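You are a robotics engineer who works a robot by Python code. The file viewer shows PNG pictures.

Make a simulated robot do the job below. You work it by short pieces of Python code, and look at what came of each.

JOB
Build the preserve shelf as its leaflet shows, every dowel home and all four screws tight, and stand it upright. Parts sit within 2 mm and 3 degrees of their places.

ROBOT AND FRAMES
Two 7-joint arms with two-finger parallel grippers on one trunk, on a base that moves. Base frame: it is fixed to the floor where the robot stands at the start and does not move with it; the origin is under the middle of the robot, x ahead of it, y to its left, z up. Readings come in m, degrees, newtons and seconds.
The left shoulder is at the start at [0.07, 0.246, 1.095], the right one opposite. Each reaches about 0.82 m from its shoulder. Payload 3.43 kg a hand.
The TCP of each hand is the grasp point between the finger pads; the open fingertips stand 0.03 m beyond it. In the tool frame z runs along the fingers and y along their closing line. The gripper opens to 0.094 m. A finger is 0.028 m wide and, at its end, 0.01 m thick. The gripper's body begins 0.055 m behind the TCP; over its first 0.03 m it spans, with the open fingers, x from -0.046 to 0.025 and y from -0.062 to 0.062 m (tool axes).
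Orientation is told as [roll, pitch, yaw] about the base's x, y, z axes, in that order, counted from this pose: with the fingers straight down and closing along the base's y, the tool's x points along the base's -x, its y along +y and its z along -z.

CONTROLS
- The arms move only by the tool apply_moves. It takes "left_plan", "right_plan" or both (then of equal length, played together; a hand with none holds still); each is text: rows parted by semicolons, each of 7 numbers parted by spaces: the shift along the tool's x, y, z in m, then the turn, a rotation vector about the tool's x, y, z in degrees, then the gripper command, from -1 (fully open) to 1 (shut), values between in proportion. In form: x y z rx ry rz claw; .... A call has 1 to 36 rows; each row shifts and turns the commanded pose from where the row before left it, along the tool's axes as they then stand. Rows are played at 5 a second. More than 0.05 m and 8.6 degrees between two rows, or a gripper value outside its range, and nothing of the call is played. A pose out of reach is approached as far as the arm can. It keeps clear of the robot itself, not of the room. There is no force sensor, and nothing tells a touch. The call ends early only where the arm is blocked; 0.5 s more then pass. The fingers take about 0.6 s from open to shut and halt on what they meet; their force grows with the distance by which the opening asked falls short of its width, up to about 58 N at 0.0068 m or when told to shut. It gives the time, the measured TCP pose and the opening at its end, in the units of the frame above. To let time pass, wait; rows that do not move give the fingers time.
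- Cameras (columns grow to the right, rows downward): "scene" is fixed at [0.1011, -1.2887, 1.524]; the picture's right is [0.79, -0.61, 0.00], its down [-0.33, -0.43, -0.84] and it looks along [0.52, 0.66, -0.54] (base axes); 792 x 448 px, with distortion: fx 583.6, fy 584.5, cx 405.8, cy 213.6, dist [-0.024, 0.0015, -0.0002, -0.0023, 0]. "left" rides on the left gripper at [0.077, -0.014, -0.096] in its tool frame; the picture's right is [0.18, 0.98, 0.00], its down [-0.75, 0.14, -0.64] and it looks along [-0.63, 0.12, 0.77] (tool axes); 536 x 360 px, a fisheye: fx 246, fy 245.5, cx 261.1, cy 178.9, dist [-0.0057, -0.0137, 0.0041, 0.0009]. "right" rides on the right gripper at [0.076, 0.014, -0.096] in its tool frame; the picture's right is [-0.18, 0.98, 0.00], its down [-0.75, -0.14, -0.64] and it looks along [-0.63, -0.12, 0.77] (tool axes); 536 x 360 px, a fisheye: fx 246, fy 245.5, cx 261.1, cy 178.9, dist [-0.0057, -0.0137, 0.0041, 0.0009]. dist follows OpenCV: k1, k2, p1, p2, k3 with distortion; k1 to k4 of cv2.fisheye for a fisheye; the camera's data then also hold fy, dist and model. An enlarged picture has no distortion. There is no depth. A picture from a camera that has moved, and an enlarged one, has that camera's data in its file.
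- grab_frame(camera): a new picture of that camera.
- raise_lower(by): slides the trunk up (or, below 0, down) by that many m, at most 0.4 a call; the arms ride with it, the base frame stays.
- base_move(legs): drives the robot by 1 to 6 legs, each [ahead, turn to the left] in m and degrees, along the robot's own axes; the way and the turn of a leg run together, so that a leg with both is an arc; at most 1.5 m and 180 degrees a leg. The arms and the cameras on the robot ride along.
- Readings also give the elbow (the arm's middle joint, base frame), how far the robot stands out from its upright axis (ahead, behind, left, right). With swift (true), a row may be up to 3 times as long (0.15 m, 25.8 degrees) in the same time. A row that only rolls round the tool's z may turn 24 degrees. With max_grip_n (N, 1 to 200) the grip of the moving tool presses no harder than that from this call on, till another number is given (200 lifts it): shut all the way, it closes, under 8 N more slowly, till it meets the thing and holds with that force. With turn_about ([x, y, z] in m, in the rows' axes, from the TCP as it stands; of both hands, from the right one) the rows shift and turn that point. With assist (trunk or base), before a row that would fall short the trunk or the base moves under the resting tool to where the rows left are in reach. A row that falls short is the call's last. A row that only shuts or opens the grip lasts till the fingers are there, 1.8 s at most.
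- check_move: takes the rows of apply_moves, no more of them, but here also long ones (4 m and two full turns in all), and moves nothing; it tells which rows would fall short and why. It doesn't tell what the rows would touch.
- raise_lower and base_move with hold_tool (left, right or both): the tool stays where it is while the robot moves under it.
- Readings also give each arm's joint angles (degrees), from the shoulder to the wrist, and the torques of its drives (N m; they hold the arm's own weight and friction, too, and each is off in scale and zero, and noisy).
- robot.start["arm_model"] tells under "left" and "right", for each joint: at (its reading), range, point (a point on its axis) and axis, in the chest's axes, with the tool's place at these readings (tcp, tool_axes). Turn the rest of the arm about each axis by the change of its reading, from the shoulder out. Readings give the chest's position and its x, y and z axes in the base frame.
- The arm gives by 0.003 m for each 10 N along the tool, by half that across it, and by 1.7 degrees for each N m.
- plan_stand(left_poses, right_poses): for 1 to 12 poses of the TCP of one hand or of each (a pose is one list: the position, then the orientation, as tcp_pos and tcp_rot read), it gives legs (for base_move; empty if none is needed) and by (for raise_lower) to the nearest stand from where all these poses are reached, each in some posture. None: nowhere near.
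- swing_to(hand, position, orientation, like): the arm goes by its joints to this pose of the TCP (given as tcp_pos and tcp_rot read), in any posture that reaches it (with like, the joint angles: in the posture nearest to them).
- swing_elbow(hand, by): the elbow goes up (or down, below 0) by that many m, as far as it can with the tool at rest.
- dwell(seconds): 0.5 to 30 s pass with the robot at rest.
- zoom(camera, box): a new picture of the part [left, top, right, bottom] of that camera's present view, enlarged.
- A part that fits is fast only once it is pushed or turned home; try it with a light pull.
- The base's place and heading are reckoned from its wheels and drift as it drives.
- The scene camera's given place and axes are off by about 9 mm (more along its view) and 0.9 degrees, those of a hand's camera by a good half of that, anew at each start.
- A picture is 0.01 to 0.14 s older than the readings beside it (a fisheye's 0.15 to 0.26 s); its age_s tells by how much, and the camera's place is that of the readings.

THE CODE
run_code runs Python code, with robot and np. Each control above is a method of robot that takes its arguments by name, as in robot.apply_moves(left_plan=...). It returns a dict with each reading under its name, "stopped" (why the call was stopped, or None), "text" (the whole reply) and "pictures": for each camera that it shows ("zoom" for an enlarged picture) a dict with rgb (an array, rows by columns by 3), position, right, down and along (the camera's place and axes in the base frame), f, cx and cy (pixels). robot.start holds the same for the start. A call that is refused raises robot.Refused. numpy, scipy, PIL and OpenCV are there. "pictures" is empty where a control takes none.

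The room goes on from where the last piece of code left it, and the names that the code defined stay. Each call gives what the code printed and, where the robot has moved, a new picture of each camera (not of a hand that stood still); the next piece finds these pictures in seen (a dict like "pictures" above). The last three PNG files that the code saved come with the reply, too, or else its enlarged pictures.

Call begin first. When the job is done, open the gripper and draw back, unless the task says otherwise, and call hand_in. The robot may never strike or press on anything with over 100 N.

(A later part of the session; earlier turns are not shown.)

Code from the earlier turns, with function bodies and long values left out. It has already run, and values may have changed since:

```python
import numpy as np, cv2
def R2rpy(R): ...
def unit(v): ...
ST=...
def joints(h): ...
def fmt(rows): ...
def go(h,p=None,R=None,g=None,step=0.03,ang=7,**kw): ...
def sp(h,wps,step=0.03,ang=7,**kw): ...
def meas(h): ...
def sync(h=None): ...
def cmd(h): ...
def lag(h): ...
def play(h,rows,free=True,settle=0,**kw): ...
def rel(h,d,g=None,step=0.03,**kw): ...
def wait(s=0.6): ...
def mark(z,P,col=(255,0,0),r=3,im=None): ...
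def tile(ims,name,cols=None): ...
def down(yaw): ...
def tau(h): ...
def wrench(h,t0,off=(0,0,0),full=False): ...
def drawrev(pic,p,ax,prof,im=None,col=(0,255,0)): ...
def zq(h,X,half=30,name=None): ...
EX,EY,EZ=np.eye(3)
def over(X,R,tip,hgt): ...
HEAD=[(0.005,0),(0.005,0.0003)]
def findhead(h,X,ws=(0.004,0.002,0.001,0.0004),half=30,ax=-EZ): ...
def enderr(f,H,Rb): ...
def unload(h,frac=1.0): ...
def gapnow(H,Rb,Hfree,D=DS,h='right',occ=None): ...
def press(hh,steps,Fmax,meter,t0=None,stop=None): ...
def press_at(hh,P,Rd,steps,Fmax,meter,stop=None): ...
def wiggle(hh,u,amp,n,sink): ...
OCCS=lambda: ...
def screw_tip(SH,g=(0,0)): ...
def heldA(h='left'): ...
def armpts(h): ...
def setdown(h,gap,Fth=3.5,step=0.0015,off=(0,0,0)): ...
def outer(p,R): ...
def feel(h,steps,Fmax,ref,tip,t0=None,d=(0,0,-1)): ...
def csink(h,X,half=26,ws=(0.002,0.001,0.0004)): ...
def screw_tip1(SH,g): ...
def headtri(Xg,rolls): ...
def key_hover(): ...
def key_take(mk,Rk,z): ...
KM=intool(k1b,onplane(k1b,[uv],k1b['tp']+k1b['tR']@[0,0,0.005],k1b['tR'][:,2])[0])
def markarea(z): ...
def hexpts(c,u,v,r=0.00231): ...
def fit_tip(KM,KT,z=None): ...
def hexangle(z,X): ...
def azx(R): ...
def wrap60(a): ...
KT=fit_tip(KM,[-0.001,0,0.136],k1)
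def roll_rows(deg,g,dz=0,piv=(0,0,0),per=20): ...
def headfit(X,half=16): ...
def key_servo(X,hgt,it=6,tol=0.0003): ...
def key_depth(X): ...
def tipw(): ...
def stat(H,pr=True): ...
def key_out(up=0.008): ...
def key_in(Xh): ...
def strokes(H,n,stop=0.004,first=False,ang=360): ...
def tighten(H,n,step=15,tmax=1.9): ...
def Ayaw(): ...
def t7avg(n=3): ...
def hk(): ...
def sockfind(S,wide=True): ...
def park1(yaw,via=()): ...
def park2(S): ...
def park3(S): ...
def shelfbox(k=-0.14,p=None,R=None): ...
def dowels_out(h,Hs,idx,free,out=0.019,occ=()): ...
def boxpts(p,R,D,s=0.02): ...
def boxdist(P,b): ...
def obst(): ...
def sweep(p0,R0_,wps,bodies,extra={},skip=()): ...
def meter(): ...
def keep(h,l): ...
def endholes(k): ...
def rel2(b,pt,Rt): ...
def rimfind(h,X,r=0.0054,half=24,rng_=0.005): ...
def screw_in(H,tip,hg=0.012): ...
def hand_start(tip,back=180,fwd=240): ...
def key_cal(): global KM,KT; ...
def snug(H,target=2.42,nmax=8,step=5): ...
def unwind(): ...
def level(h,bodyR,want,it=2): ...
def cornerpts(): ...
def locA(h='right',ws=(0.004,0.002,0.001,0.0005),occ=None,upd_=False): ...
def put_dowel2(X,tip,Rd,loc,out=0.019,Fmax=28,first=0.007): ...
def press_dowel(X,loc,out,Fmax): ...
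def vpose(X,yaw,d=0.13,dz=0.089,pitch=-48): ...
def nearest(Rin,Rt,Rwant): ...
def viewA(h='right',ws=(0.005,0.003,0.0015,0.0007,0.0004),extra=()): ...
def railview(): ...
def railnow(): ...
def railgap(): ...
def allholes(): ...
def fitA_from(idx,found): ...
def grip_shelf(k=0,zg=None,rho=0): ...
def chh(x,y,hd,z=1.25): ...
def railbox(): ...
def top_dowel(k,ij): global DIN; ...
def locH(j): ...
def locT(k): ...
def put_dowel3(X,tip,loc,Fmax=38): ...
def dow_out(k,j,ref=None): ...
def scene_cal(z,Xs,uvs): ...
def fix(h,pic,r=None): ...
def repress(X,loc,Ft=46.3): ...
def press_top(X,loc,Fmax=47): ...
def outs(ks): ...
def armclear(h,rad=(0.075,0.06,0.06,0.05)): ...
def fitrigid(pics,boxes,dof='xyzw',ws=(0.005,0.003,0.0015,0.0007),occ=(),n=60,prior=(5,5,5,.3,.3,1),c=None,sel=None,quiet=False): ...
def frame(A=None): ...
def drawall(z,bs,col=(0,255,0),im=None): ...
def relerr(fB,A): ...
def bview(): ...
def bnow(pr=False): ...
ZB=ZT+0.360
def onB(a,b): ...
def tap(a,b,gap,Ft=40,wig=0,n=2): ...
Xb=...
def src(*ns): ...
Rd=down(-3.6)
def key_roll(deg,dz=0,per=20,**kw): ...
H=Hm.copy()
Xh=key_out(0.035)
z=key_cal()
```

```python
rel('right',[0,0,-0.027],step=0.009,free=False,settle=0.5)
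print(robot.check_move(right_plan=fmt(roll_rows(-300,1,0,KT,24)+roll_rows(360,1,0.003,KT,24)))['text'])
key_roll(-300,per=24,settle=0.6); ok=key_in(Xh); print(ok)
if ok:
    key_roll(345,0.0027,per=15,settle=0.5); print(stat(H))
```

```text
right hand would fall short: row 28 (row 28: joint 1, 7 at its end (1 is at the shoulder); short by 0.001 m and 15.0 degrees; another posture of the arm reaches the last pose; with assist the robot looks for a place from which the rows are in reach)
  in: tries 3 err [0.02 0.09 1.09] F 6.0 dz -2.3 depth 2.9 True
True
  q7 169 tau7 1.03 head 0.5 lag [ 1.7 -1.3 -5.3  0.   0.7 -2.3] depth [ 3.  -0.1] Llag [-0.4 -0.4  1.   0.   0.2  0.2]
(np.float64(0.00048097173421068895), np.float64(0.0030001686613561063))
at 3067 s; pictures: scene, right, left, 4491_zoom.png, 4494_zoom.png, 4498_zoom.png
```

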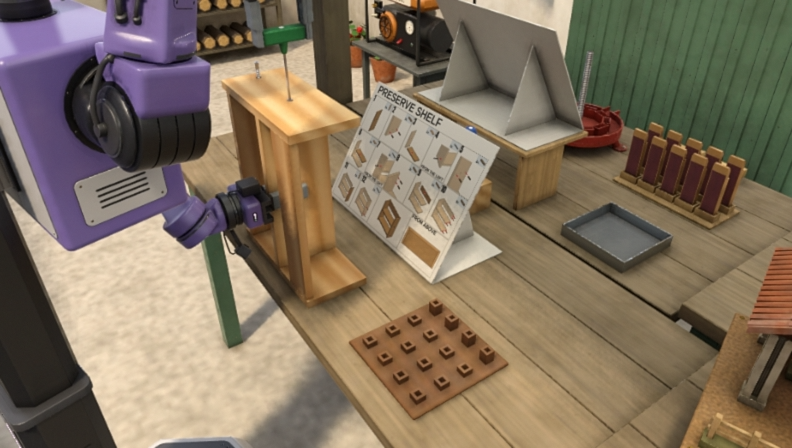

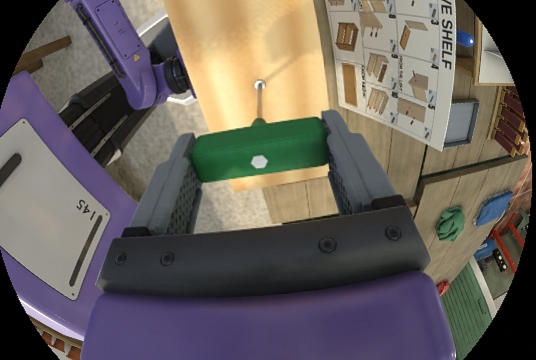

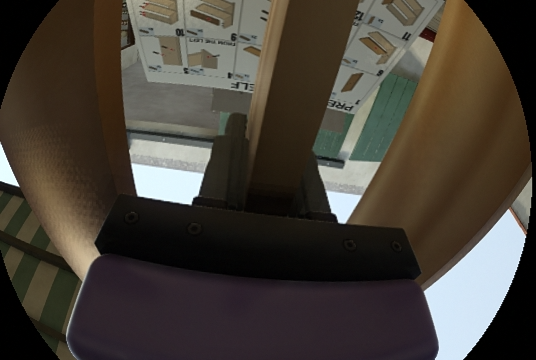

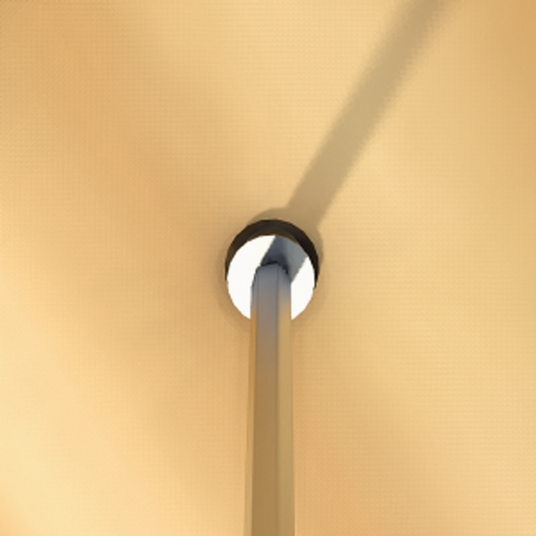

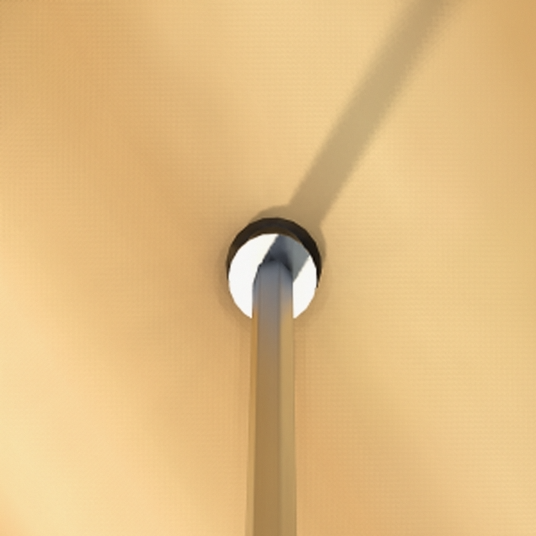

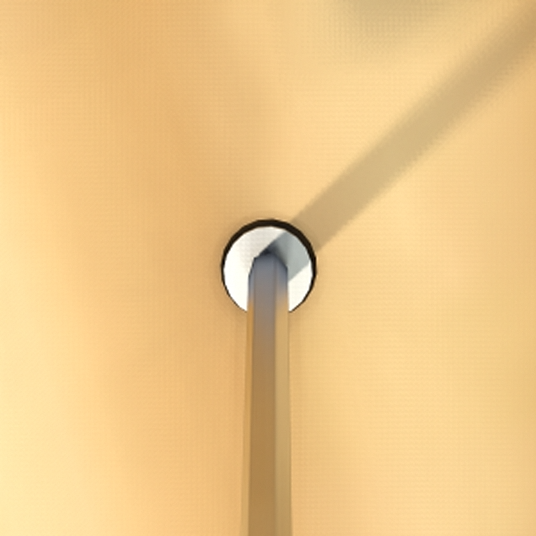

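```python
Xh=key_out(); key_roll(-360,per=24,settle=0.6); ok=key_in(Xh); print(ok, ST.bad)
if ok:
    keep('right',6); print(np.round(lag('right'),1))
    tighten(H,14,15,1.45)
```

```text
in: tries 3 err [-0.24  0.08 -0.7 ] F 8.7 dz -2.8 depth 2.9 True
True False
[ 1.3 -1.8 -6.4 -0.1  0.3 -0.1]
  +15 tau7 1.05 head 0.8 lagz -6.3 twist -2.1 Ltw 0.3 q7 -108 w 0.0749
  +30 tau7 1.17 head 1.0 lagz -6.6 twist -2.3 Ltw 0.2 q7 -98 w 0.0749
  +45 tau7 1.04 head 0.6 lagz -6.3 twist -2.0 Ltw 0.4 q7 -86 w 0.0749
  +60 tau7 1.00 head 0.7 lagz -6.5 twist -2.1 Ltw 0.3 q7 -75 w 0.0749
  +75 tau7 1.19 head 1.2 lagz -7.1 twist -2.5 Ltw 0.4 q7 -64 w 0.0749
  +90 tau7 1.14 head 0.7 lagz -6.7 twist -2.1 Ltw 0.4 q7 -52 w 0.0749
  +105 tau7 1.19 head 0.7 lagz -6.9 twist -2.5 Ltw 0.4 q7 -41 w 0.0749
  +120 tau7 1.03 head 0.5 lagz -6.8 twist -2.0 Ltw 0.4 q7 -28 w 0.0749
  +135 tau7 1.20 head 0.7 lagz -7.1 twist -2.2 Ltw 0.4 q7 -16 w 0.0749
  +150 tau7 1.18 head 0.6 lagz -7.1 twist -2.2 Ltw 0.4 q7 -5 w 0.0749
  +165 tau7 1.14 head 0.5 lagz -7.1 twist -2.1 Ltw 0.4 q7 7 w 0.0749
  +180 tau7 1.17 head 0.5 lagz -7.2 twist -2.3 Ltw 0.5 q7 18 w 0.0749
  +195 tau7 1.30 head -0.1 lagz -6.8 twist -2.4 Ltw 0.8 q7 30 w 0.0749
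  +210 tau7 1.46 head 0.0 lagz -7.0 twist -2.6 Ltw 0.8 q7 40 w 0.0749
at 3101 s; pictures: scene, right, 4510_zoom.png, 4513_zoom.png, 4516_zoom.png
```

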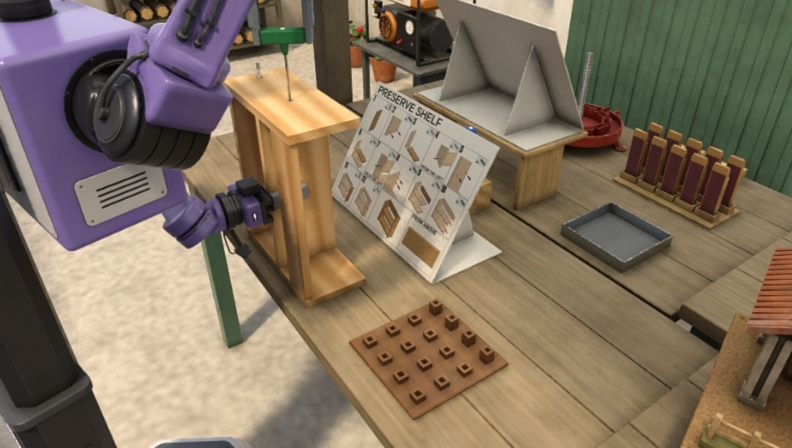

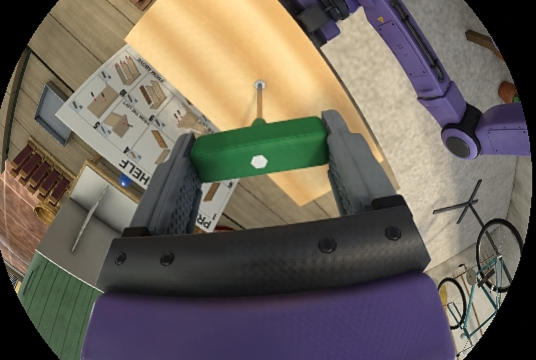

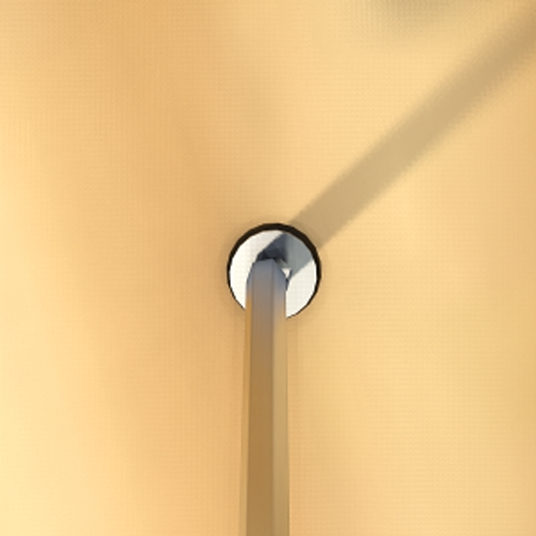

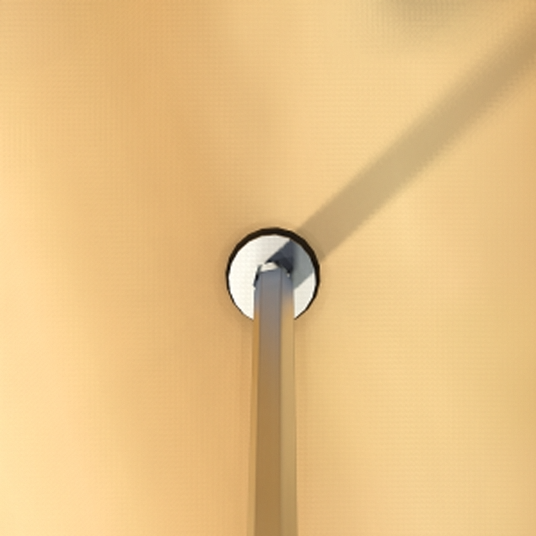

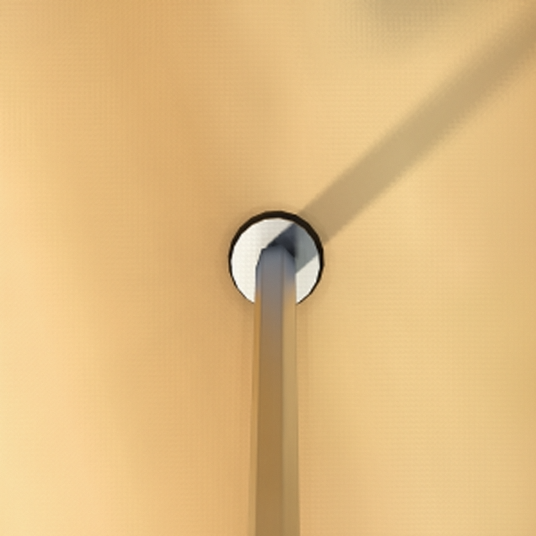

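```python
snug(H,nmax=9)
z=zq('right',tipw(),16); tile([z['rgb']],'a.png')
```

```text
start 1.39
  +5 tau 1.38 twist -2.5 Ltw 0.9 lagz -7.2
  +10 tau 1.46 twist -2.6 Ltw 0.9 lagz -7.0
  +15 tau 1.64 twist -3.0 Ltw 1.1 lagz -7.0
  +20 tau 1.68 twist -3.1 Ltw 1.5 lagz -6.7
  +25 tau 1.97 twist -3.7 Ltw 1.7 lagz -7.0
  +30 tau 2.19 twist -4.0 Ltw 2.7 lagz -6.9
  +35 tau 2.44 twist -4.5 Ltw 2.8 lagz -7.2
at 3122 s; pictures: scene, right, left, a.png
```

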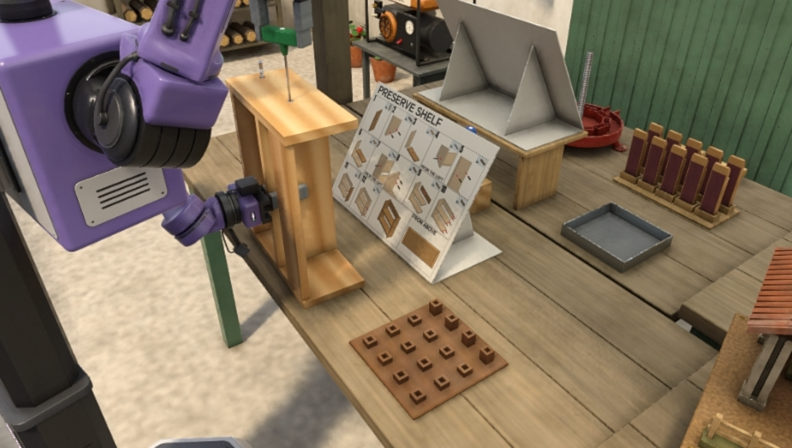

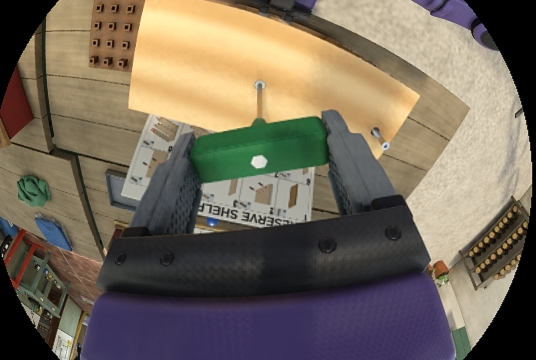

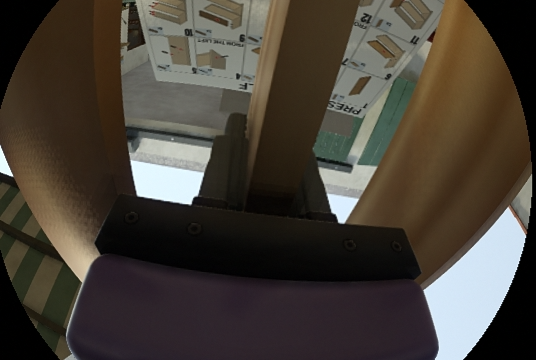

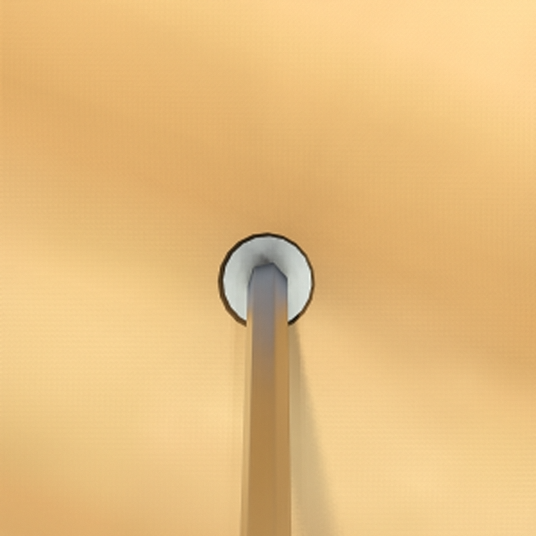

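```python
key_roll(3,0,per=3,settle=0.5); print(t7avg(3), np.round(lag('right'),1), np.round(lag('left'),1))
Xm_=unwind(); wait(0.5); sync('right'); print(np.round(lag('left'),1), joints('right'))
z=key_cal()
p,R=cmd('right'); print(p,R2rpy(R))
sp('right',[(np.r_[p[:2],1.33],None),(np.r_[p[:2],1.33],Rd),(np.r_[Xb[:2],1.33],Rd),(over(Xb,Rd,KT,0.028),Rd,None,0.012)],settle=0.6)
z=zq('right',Xb,40); tile([mark(z,[Xb])],'a.png'); print(joints('right'))
```

```text
2.6966666666666668 [ 2.  -2.1 -7.   0.4  0.1 -5.1] [ 0.1  0.1 -0.1 -0.   0.1  2.9]
unwound 9 0.11
[-0.4  0.3 -0.2 -0.  -0.   1.2] [158.   17.   52.3  99.3   1.5 -97.3  67.6]
KM [1.2905 0.1932 5.    ]
key tip [  0.15   0.22 136.  ] inl 0.97
[ 0.556  -0.3954  1.2885] [-0.3198  0.0504 25.334 ]
[ 146.    -7.1   60.6   65.9    9.5 -109.7  105.6]
at 3135 s; pictures: scene, right, left, a.png
```

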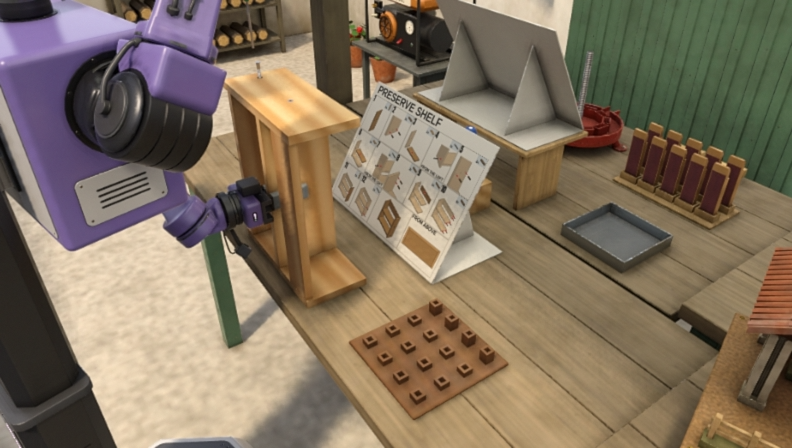

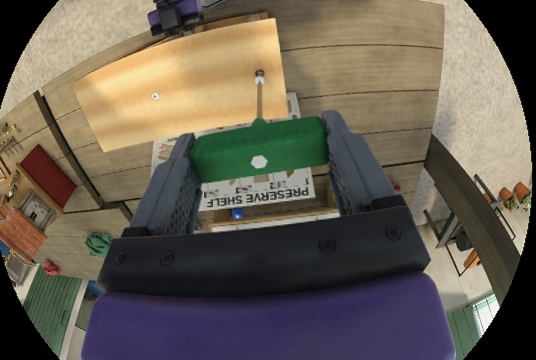

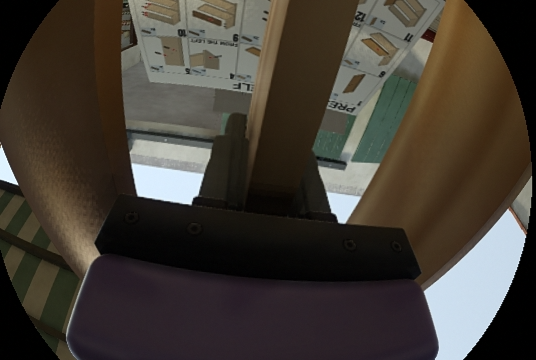

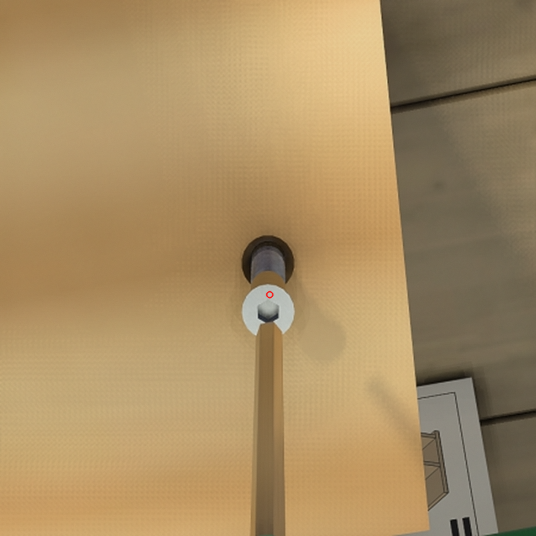

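```python
unload('left')
p_,z=findhead('right',Xb+[0.0035,0,0]); 
rel('right',(p_-(z['tp']+z['tR']@KT))*[1,1,0]-[0.003,0,0],free=False,settle=0.6)
p_,z=findhead('right',p_); ha=hexangle(z,p_); a=-wrap60(ha-azx(z['tR'])); print(p_,ha,a,joints('right'))
tile([drawrev(z,p_,-EZ,HEAD)],'a.png')
H=np.r_[p_[:2],ZB]
sp('right',[(over(p_,Rd,KT,0.008)+ (cmd('right')[0]-meas('right')[0])*[1,1,0],None,None,0.008)],settle=0.5,free=False)
for a0,n in [(a-240,300),(a-300,360),(a-180,240),(a-240,240),(a-300,300)]:
    print(a0,n,robot.check_move(right_plan=fmt(roll_rows(a0,1,0,KT,24)+roll_rows(n,1,0.003,KT,24)))['text'][:150])
```

```text
unloaded [ 0.1  0.5 -0.2  0.1  0.1  0.1]
head [-0.82 -1.01  0.  ] score 0.80 (44, np.float64(0.9772727272727273))
head [1.04 0.68 0.  ] score 0.91 (46, np.float64(1.0))
[ 0.5675 -0.2544  1.1508] 17.0 -20.329277661562628 [ 145.9   -7.3   60.4   65.4    9.6 -109.9  105.5]
-260.3292776615626 300 every row is in reach
-320.3292776615626 360 every row is in reach
-200.32927766156263 240 every row is in reach
-260.3292776615626 240 every row is in reach
-320.3292776615626 300 every row is in reach
at 3140 s; pictures: scene, right, left, a.png
```

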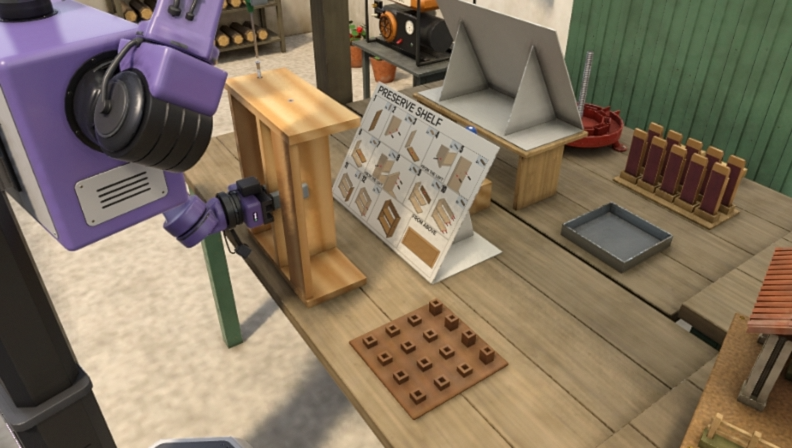

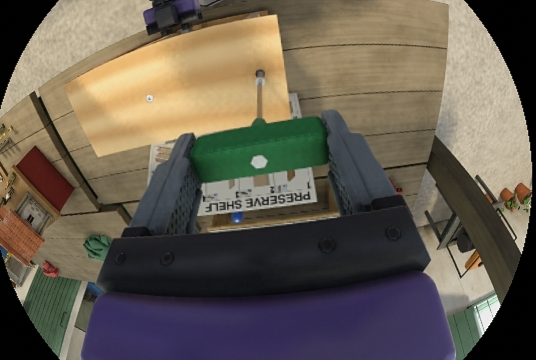

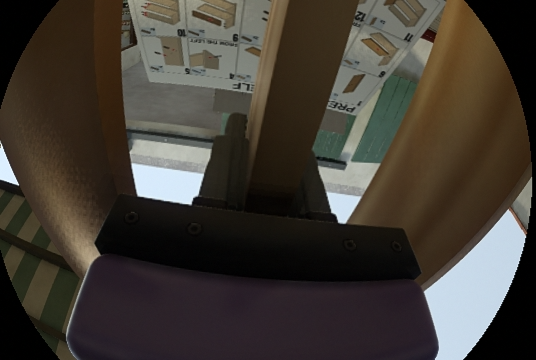

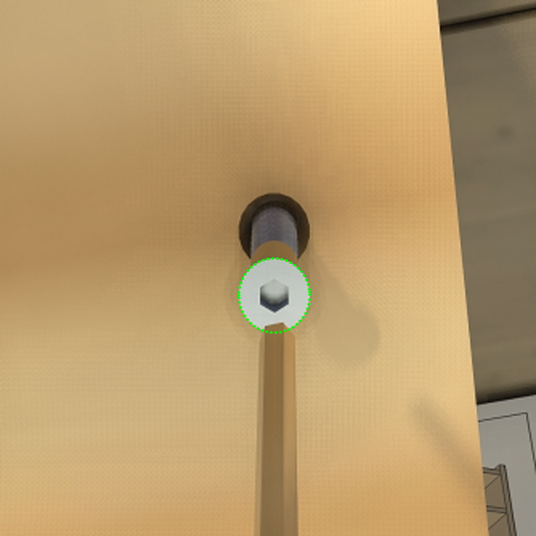

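```python
key_roll(a-240,per=24,settle=0.6); print(joints('right'))
ok=key_in(p_); print(ok)
if ok:
    key_roll(305,0.0023,per=15,settle=0.5); print(stat(H))
    print(robot.check_move(right_plan=fmt(roll_rows(-360,1,0,KT,24)+roll_rows(360,1,0.003,KT,24)))['text'][:150])
```

```text
[ 110.8   -1.2  105.9   69.9  -19.4 -142.2 -114.5]
  in: tries 1 err [-0.34  0.07 -0.53] F 8.6 dz -2.0 depth 2.8 True
True
  q7 138 tau7 0.33 head 28.9 lag [ 0.3 -1.3 -4.1 -0.2  0.2 -0.3] depth [ 2.9 -0. ] Llag [-0.1  0.2  0.1 -0.   0.2 -0.1]
(np.float64(0.028890230561046337), np.float64(0.0029006708328960795))
every row is in reach
at 3160 s; pictures: scene, right, left, 4626_zoom.png, 4629_zoom.png, 4633_zoom.png
```

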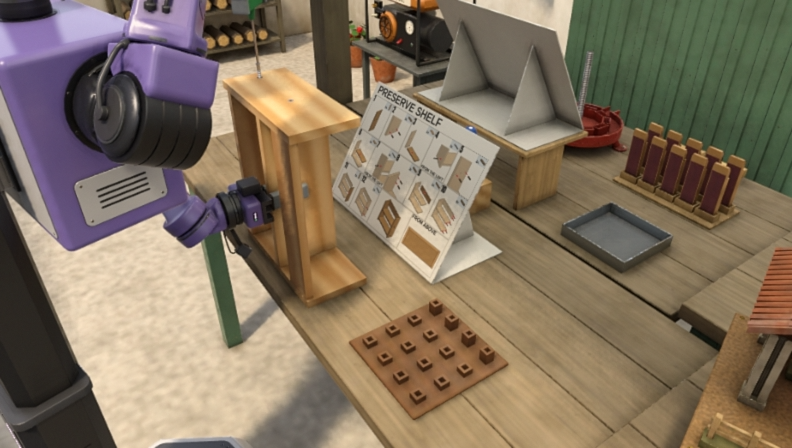

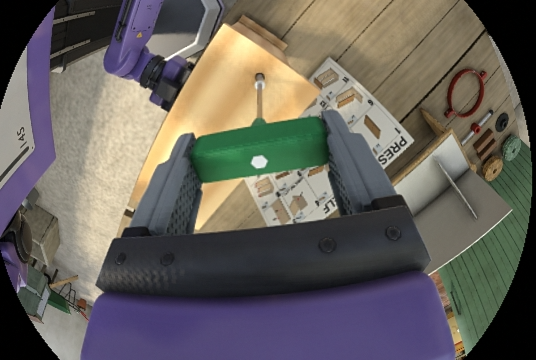

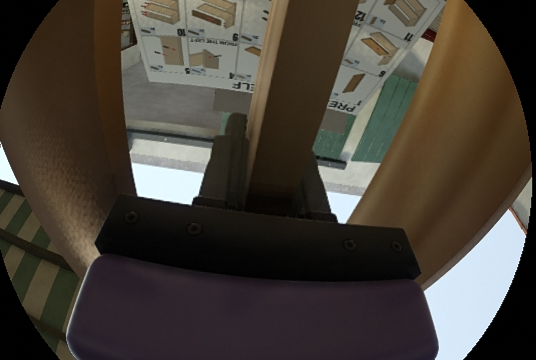

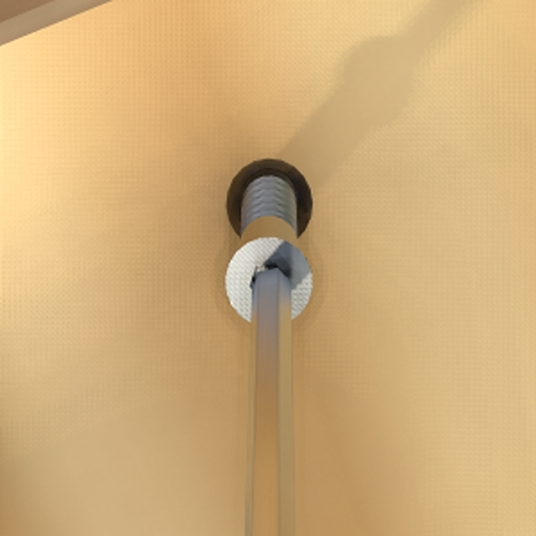

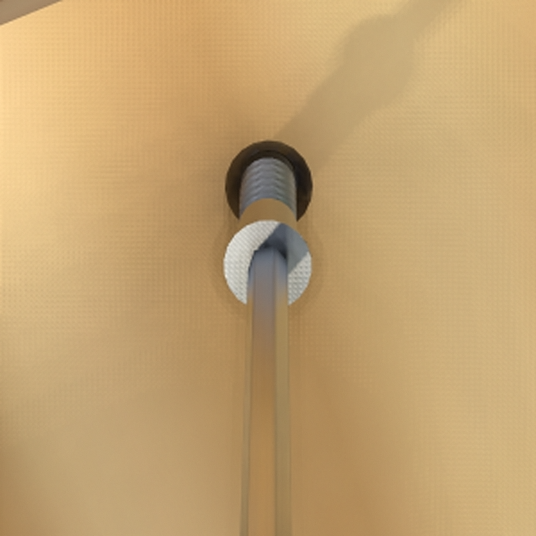

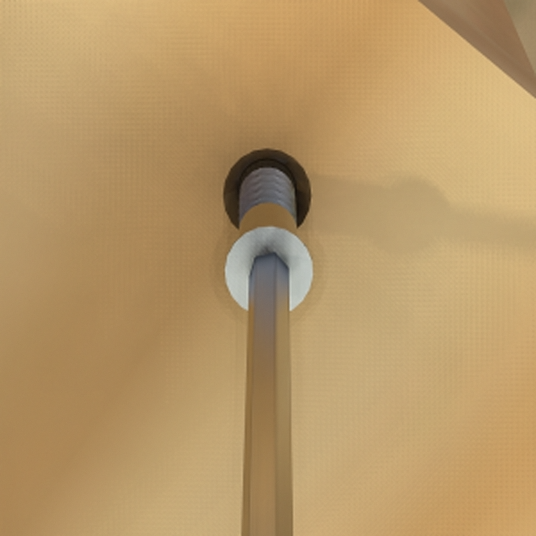

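```python
def strokes2(H,n,endyaw):
    for i in range(n):
        Xh=key_out(); key_roll(-360,per=24,settle=0.6)
        if ST.bad or not key_in(Xh): return 'fail'
        ex=(azx(cmd('right')[1])-endyaw+180)%360-180
        key_roll(360+np.clip(ex,-10,10),0.0028,per=15.5,settle=0.5)
        hh,d=stat(H)
        if ST.bad or d<0.0018: return 'slip'
        if tau('right')[6]>1.6: return 'near'
    return 'more'
EY_=azx(cmd('right')[1])-5; print(EY_)
print(strokes2(H,3,EY_))
```

```text
126.85298058778963
  in: tries 3 err [ 0.24 -0.33 -0.05] F 4.6 dz -3.3 depth 3.0 True
  q7 140 tau7 0.38 head 25.1 lag [-0.4 -1.2 -1.6 -0.2  0.1 -1. ] depth [ 3.  -0.1] Llag [-0.6 -0.6  0.2  0.   0.3 -0.1]
  in: tries 0 err [-0.04 -0.27 -0.62] F 6.5 dz -3.5 depth 3.0 True
  q7 140 tau7 0.55 head 22.1 lag [ 0.3 -1.   0.3 -0.3  0.2 -0.8] depth [ 3.1 -0.1] Llag [0.2 0.1 0.2 0.1 0.3 0.1]
  in: tries 3 err [0.   0.06 0.18] F 5.6 dz -3.7 depth 3.2 True
  q7 141 tau7 0.55 head 19.0 lag [ 0.5 -0.6  2.8 -0.4  0.1 -1.3] depth [ 3.1 -0. ] Llag [-0.   0.6 -0.2  0.1  0.4  0.1]
more
at 3242 s; pictures: scene, right, 4687_zoom.png, 4690_zoom.png, 4695_zoom.png
```

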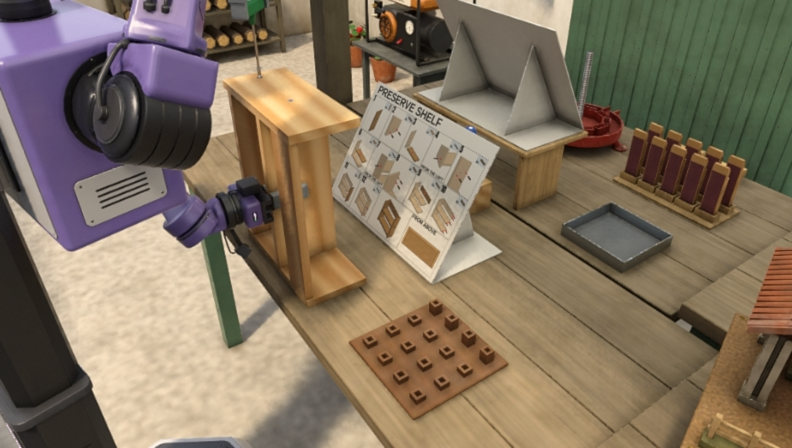

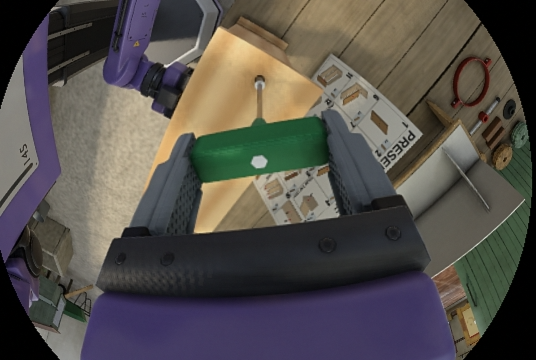

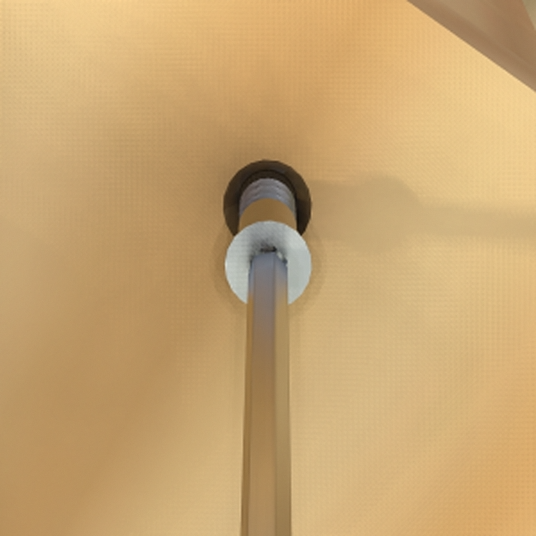

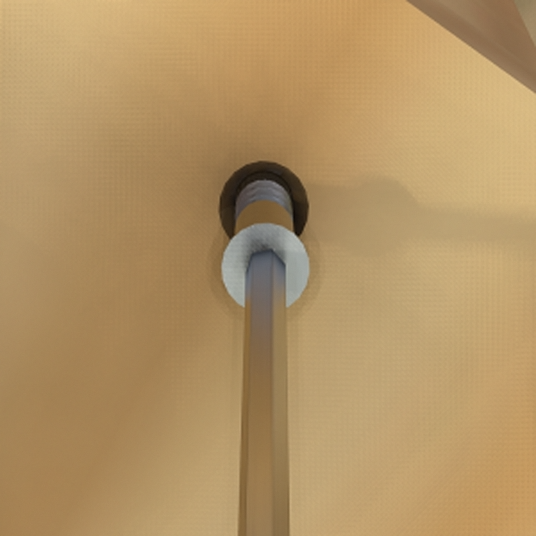

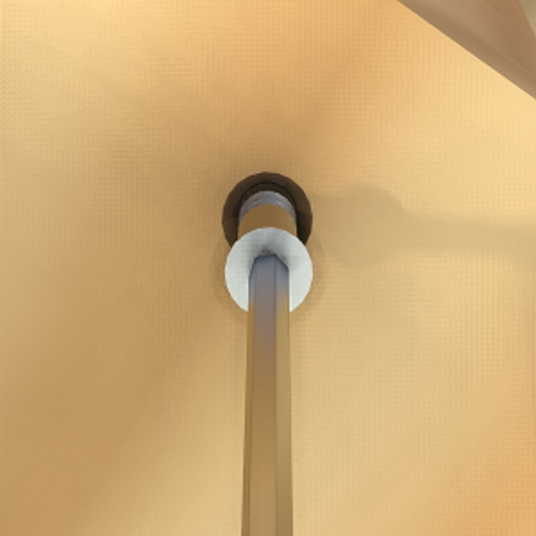

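```python
src('play','fmt','upd'); print(np.degrees(np.arccos(unit(KT-KM)[2]))); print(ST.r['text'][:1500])
```

```text
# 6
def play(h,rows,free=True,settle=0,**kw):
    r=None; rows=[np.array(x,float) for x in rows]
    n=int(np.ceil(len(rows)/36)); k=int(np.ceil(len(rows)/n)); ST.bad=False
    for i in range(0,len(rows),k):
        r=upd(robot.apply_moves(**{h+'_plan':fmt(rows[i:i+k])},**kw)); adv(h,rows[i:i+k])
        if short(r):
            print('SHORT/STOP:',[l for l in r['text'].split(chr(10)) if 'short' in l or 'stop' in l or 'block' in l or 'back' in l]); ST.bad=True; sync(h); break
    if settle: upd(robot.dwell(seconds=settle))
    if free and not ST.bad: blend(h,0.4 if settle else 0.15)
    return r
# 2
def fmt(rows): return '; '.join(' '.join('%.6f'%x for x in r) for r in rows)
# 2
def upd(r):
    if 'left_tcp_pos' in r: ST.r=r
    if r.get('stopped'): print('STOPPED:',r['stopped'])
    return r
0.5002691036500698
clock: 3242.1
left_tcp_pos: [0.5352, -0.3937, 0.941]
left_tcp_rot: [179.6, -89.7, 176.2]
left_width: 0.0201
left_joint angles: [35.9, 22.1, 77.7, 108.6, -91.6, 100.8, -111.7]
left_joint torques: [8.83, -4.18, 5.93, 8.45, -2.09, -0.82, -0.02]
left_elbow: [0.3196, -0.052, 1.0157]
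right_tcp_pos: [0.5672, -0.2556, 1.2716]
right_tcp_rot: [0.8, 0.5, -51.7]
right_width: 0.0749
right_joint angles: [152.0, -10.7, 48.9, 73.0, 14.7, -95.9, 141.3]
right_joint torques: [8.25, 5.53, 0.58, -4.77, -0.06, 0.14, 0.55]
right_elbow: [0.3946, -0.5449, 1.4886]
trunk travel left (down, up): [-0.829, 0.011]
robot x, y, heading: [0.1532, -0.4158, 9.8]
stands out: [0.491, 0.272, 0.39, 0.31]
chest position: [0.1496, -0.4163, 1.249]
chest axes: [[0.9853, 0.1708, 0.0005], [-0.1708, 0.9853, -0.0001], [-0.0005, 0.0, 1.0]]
at 3242 s; pictures: none, as the robot has not moved
```

```python
def key_roll(deg,dz=0,per=20,**kw):
    kw.setdefault('free',False); return play('right',roll_rows(deg,1,dz,KT,per),**kw)
Xh=tipw()+[0,0,0.003]; t0=tau('right')
key_roll(-1.8); rel('right',[0,0,0.008],step=0.004,free=False,settle=0.6); print(tipw()-Xh, wrench('right',t0,KT), np.round(lag('right'),1))
rel('right',[0,0,0.012],step=0.004,free=False,settle=0.6); print(tipw()-Xh, wrench('right',t0,KT), np.round(lag('right'),1))
sync('right'); p,R=cmd('right'); Rv=down(R2rpy(R)[2]); go('right',p+R@KT-Rv@KT,Rv,free=False,settle=0.6); print(np.round(lag('right'),1),R2rpy(meas('right')[1]))
z=key_cal(); p_,z=findhead('right',Xh); ha=hexangle(z,p_); print(ha,-wrap60(ha-azx(z['tR'])), tipw()-p_)
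```

```text
[0.0012 0.0005 0.001 ] [  0.7755   0.7041 -12.7404] [-0.6 -1.4  6.8 -0.3  0.1 -0. ]
[0.0007 0.     0.0124] [  0.7674   0.6797 -12.649 ] [-0.3 -0.9  7.4 -0.3  0.1 -0. ]
[-0.1 -0.  -0.6  0.3  0.  -0.5] [ -0.1656  -0.2501 -50.8122]
KM [1.2664 0.2894 5.    ]
key tip [  0.04   0.18 136.  ] inl 0.93
head [ 0.34 -0.29  0.  ] score 0.83 (47, np.float64(1.0))
13.0 -3.816312898889663 [ 0.0006 -0.0005  0.013 ]
at 3247 s; pictures: scene, right, 4704_zoom.png, 4705_zoom.png, 4706_zoom.png
```

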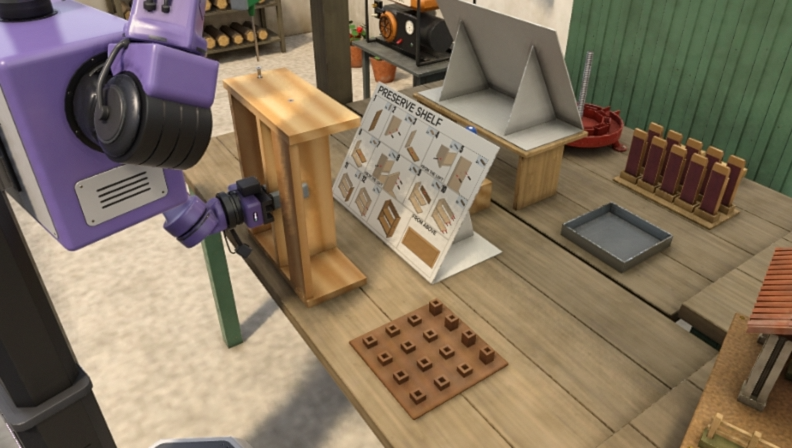

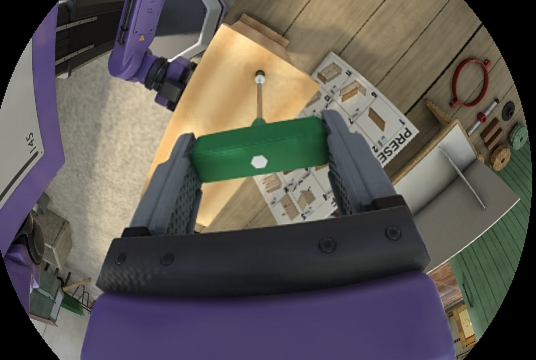

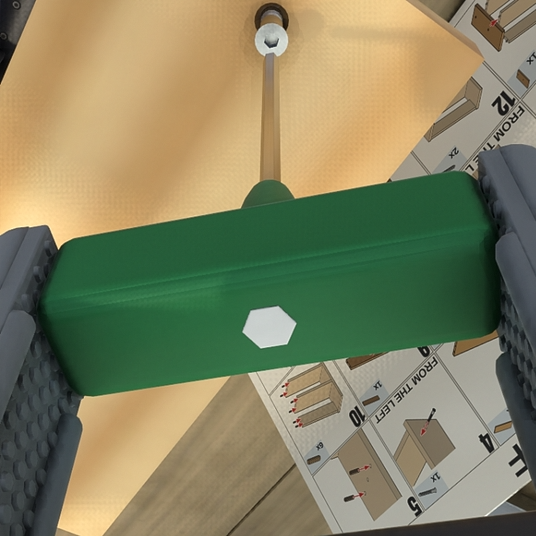

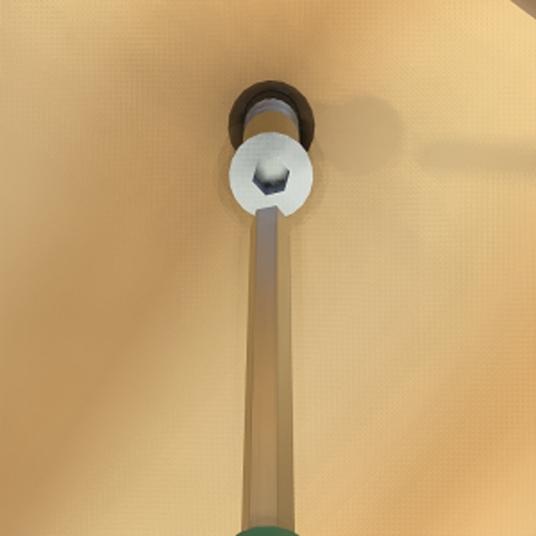

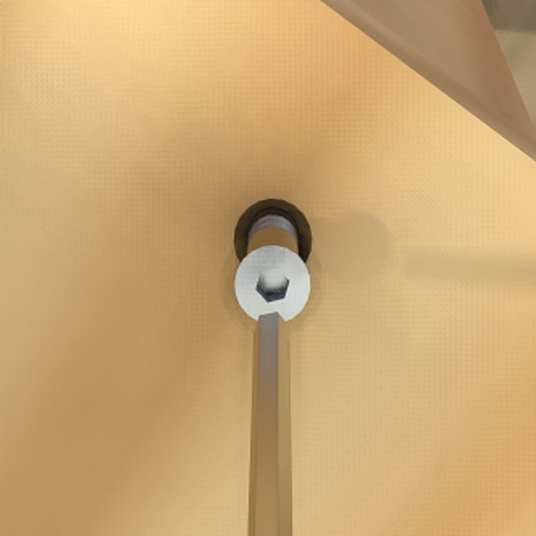

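```python
def zsync(h='right'):
    c,Rc=ST.cmd[h]; p,R=meas(h); d=c[2]-p[2]; ST.cmd[h]=(np.r_[c[:2],p[2]],Rc); return d
def strokes2(H,n,endyaw,Xh=None):
    for i in range(n):
        if i>0 or Xh is None: Xh=key_out(0.009)
        key_roll(-360,per=24,settle=0.6); d=zsync()
        if abs(d)>0.001: print('  zsync %.1f'%(d*1000))
        if ST.bad or not key_in(Xh): return 'fail'
        ex=(azx(cmd('right')[1])-endyaw+180)%360-180
        key_roll(360+np.clip(ex,-10,10),0.0028,per=15.5,settle=0.5)
        hh,d=stat(H)
        if ST.bad or d<0.0018: return 'slip'
        if tau('right')[6]>1.6: return 'near'
    return 'more'
rel('right',[0,0,-0.006],step=0.003,free=False); key_roll(-2)
print(strokes2(H,3,EY_,Xh=p_))
```

```text
in: tries 1 err [-0.28  0.22  0.85] F 4.5 dz -2.8 depth 2.7 True
  q7 140 tau7 0.69 head 15.3 lag [ 0.7 -0.2 -1.7  0.2  0.3 -1.6] depth [ 2.8 -0. ] Llag [0.1 0.1 0.9 0.1 0.3 0.1]
  in: tries 4 err [ 0.08 -0.23  0.2 ] F 8.4 dz -1.6 depth 2.8 False
  in: tries 4 err [0.37 0.15 0.45] F 5.3 dz -3.0 depth 2.8 True
  q7 140 tau7 0.77 head 12.7 lag [ 1.4  0.2 -2.1  0.  -0.1 -1.4] depth [ 2.9 -0. ] Llag [ 0.6 -0.4  0.5  0.1  0.3  0.1]
  in: tries 3 err [-0.05  0.36 -0.19] F 8.8 dz -2.9 depth 2.9 True
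  q7 139 tau7 0.87 head 9.7 lag [ 0.8  1.3 -1.9  0.1  0.1 -1.6] depth [ 3. -0.] Llag [ 1.3 -0.   0.4  0.1  0.3  0.3]
more
at 3306 s; pictures: scene, right, 4783_zoom.png, 4786_zoom.png, 4789_zoom.png
```

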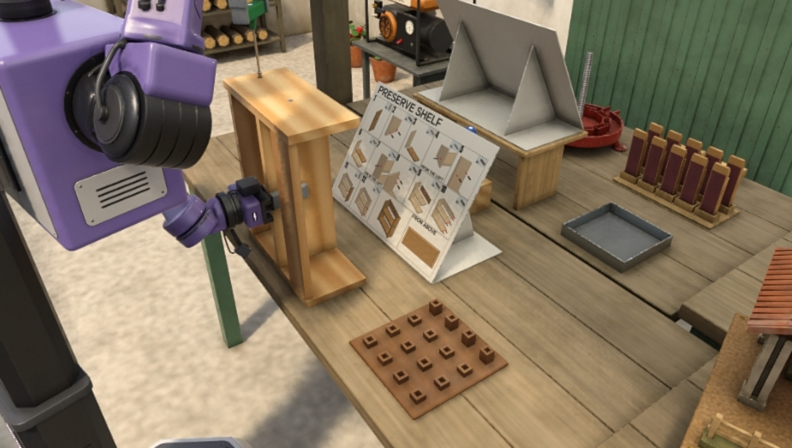

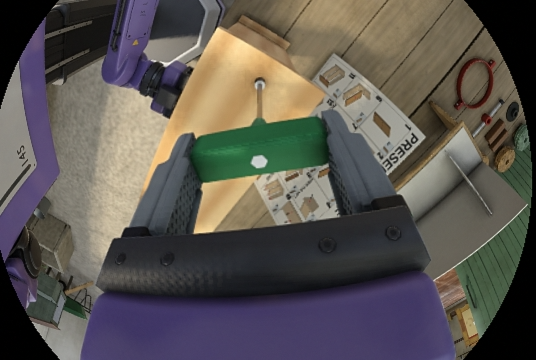

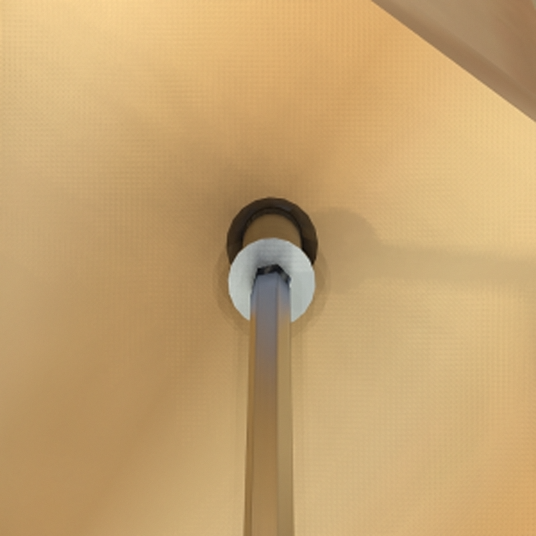

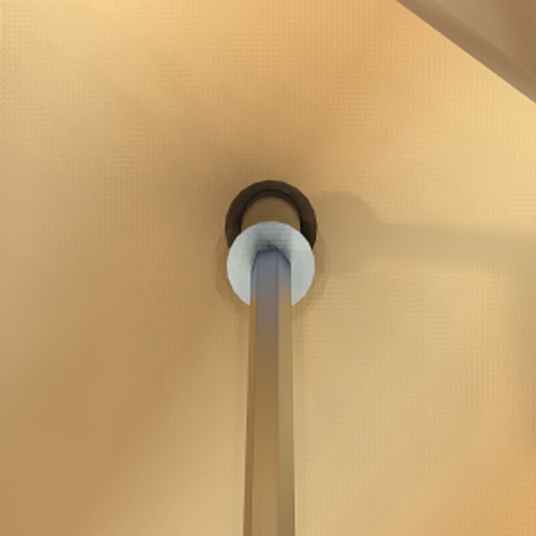

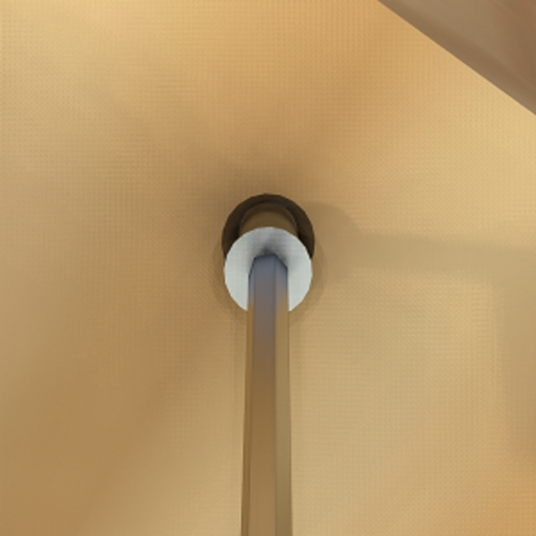

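```python
print(strokes2(H,3,EY_))
```

```text
in: tries 1 err [-0.    0.26  0.88] F 6.8 dz -2.7 depth 2.9 True
  q7 141 tau7 0.72 head 6.9 lag [ 0.4  0.  -1.6  0.2  0.3 -1.7] depth [ 3.1 -0. ] Llag [-0.6 -0.1  0.3  0.   0.3  0.2]
  in: tries 2 err [-0.11  0.29  0.24] F 6.6 dz -2.5 depth 3.0 True
  q7 140 tau7 0.99 head 5.2 lag [ 0.6  0.5 -4.  -0.1  0.2 -1.8] depth [ 3.1 -0. ] Llag [ 0.4 -1.  -0.4  0.   0.3  0.4]
  in: tries 1 err [ 0.2   0.01 -0.66] F 3.8 dz -4.1 depth 3.1 True
  q7 141 tau7 1.12 head 2.2 lag [ 0.   0.7 -4.9  0.2  0.4 -1.8] depth [ 3.2 -0. ] Llag [-0.2 -0.  -0.4  0.   0.4  0.5]
more
at 3352 s; pictures: scene, right, 4831_zoom.png, 4834_zoom.png, 4838_zoom.png
```

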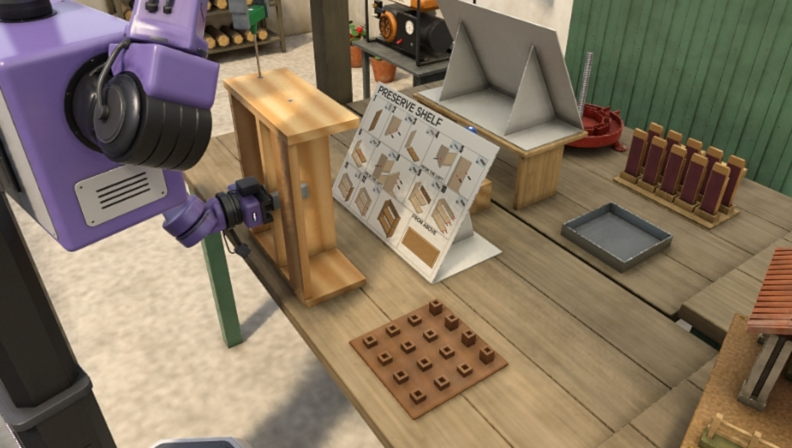

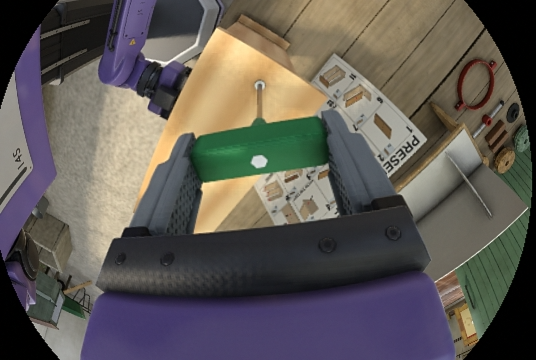

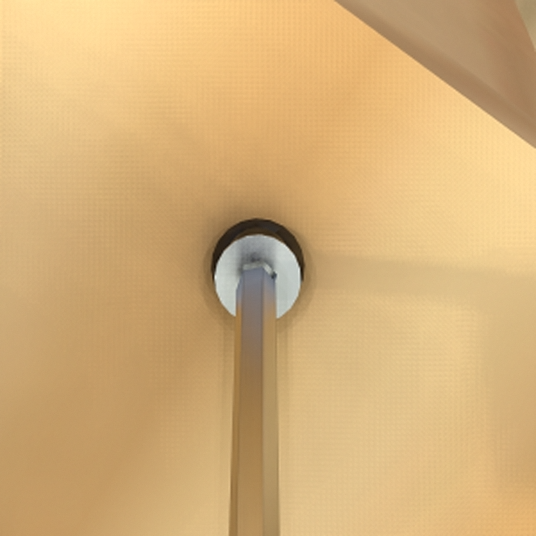

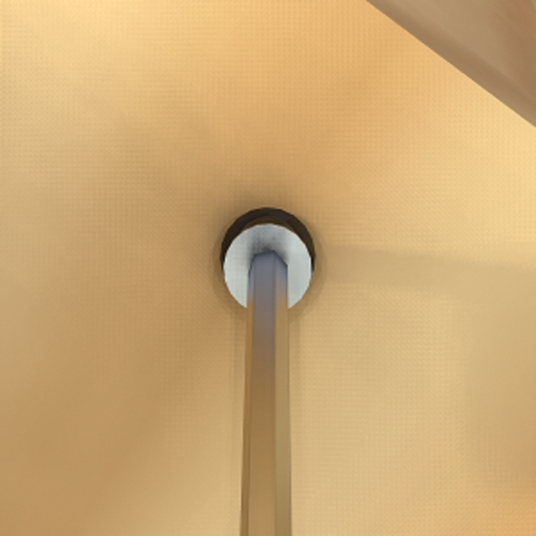

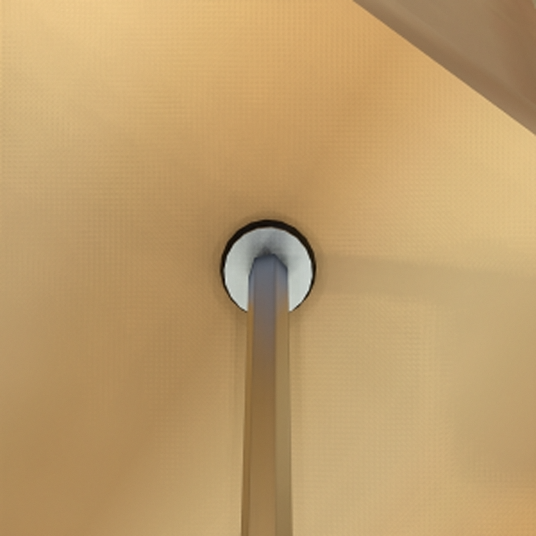

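```python
Xh=key_out(0.009); key_roll(-360,per=24,settle=0.6); zsync(); ok=key_in(Xh); print(ok, ST.bad)
if ok:
    keep('right',6); key_roll(90,0.0007,per=15,settle=0.5); print(np.round(lag('right'),1),tau('right')[6])
    tighten(H,13,15,1.45)
```

```text
in: tries 4 err [ 0.12  0.36 -0.44] F 2.7 dz -4.4 depth 3.2 True
True False
[ 0.6  1.9 -6.5  0.1  0.1 -2.3] 1.21
  +15 tau7 1.13 head 0.8 lagz -6.5 twist -2.1 Ltw 0.6 q7 -81 w 0.0747
  +30 tau7 1.14 head 0.2 lagz -6.0 twist -1.9 Ltw 0.6 q7 -70 w 0.0747
  +45 tau7 1.19 head 0.2 lagz -6.1 twist -2.3 Ltw 0.5 q7 -58 w 0.0747
  +60 tau7 1.20 head 0.2 lagz -6.2 twist -2.2 Ltw 0.5 q7 -46 w 0.0747
  +75 tau7 1.14 head -0.0 lagz -6.1 twist -2.0 Ltw 0.6 q7 -34 w 0.0747
  +90 tau7 1.54 head -0.1 lagz -6.2 twist -2.6 Ltw 0.7 q7 -22 w 0.0747
at 3376 s; pictures: scene, right, 4853_zoom.png, 4856_zoom.png, 4859_zoom.png
```

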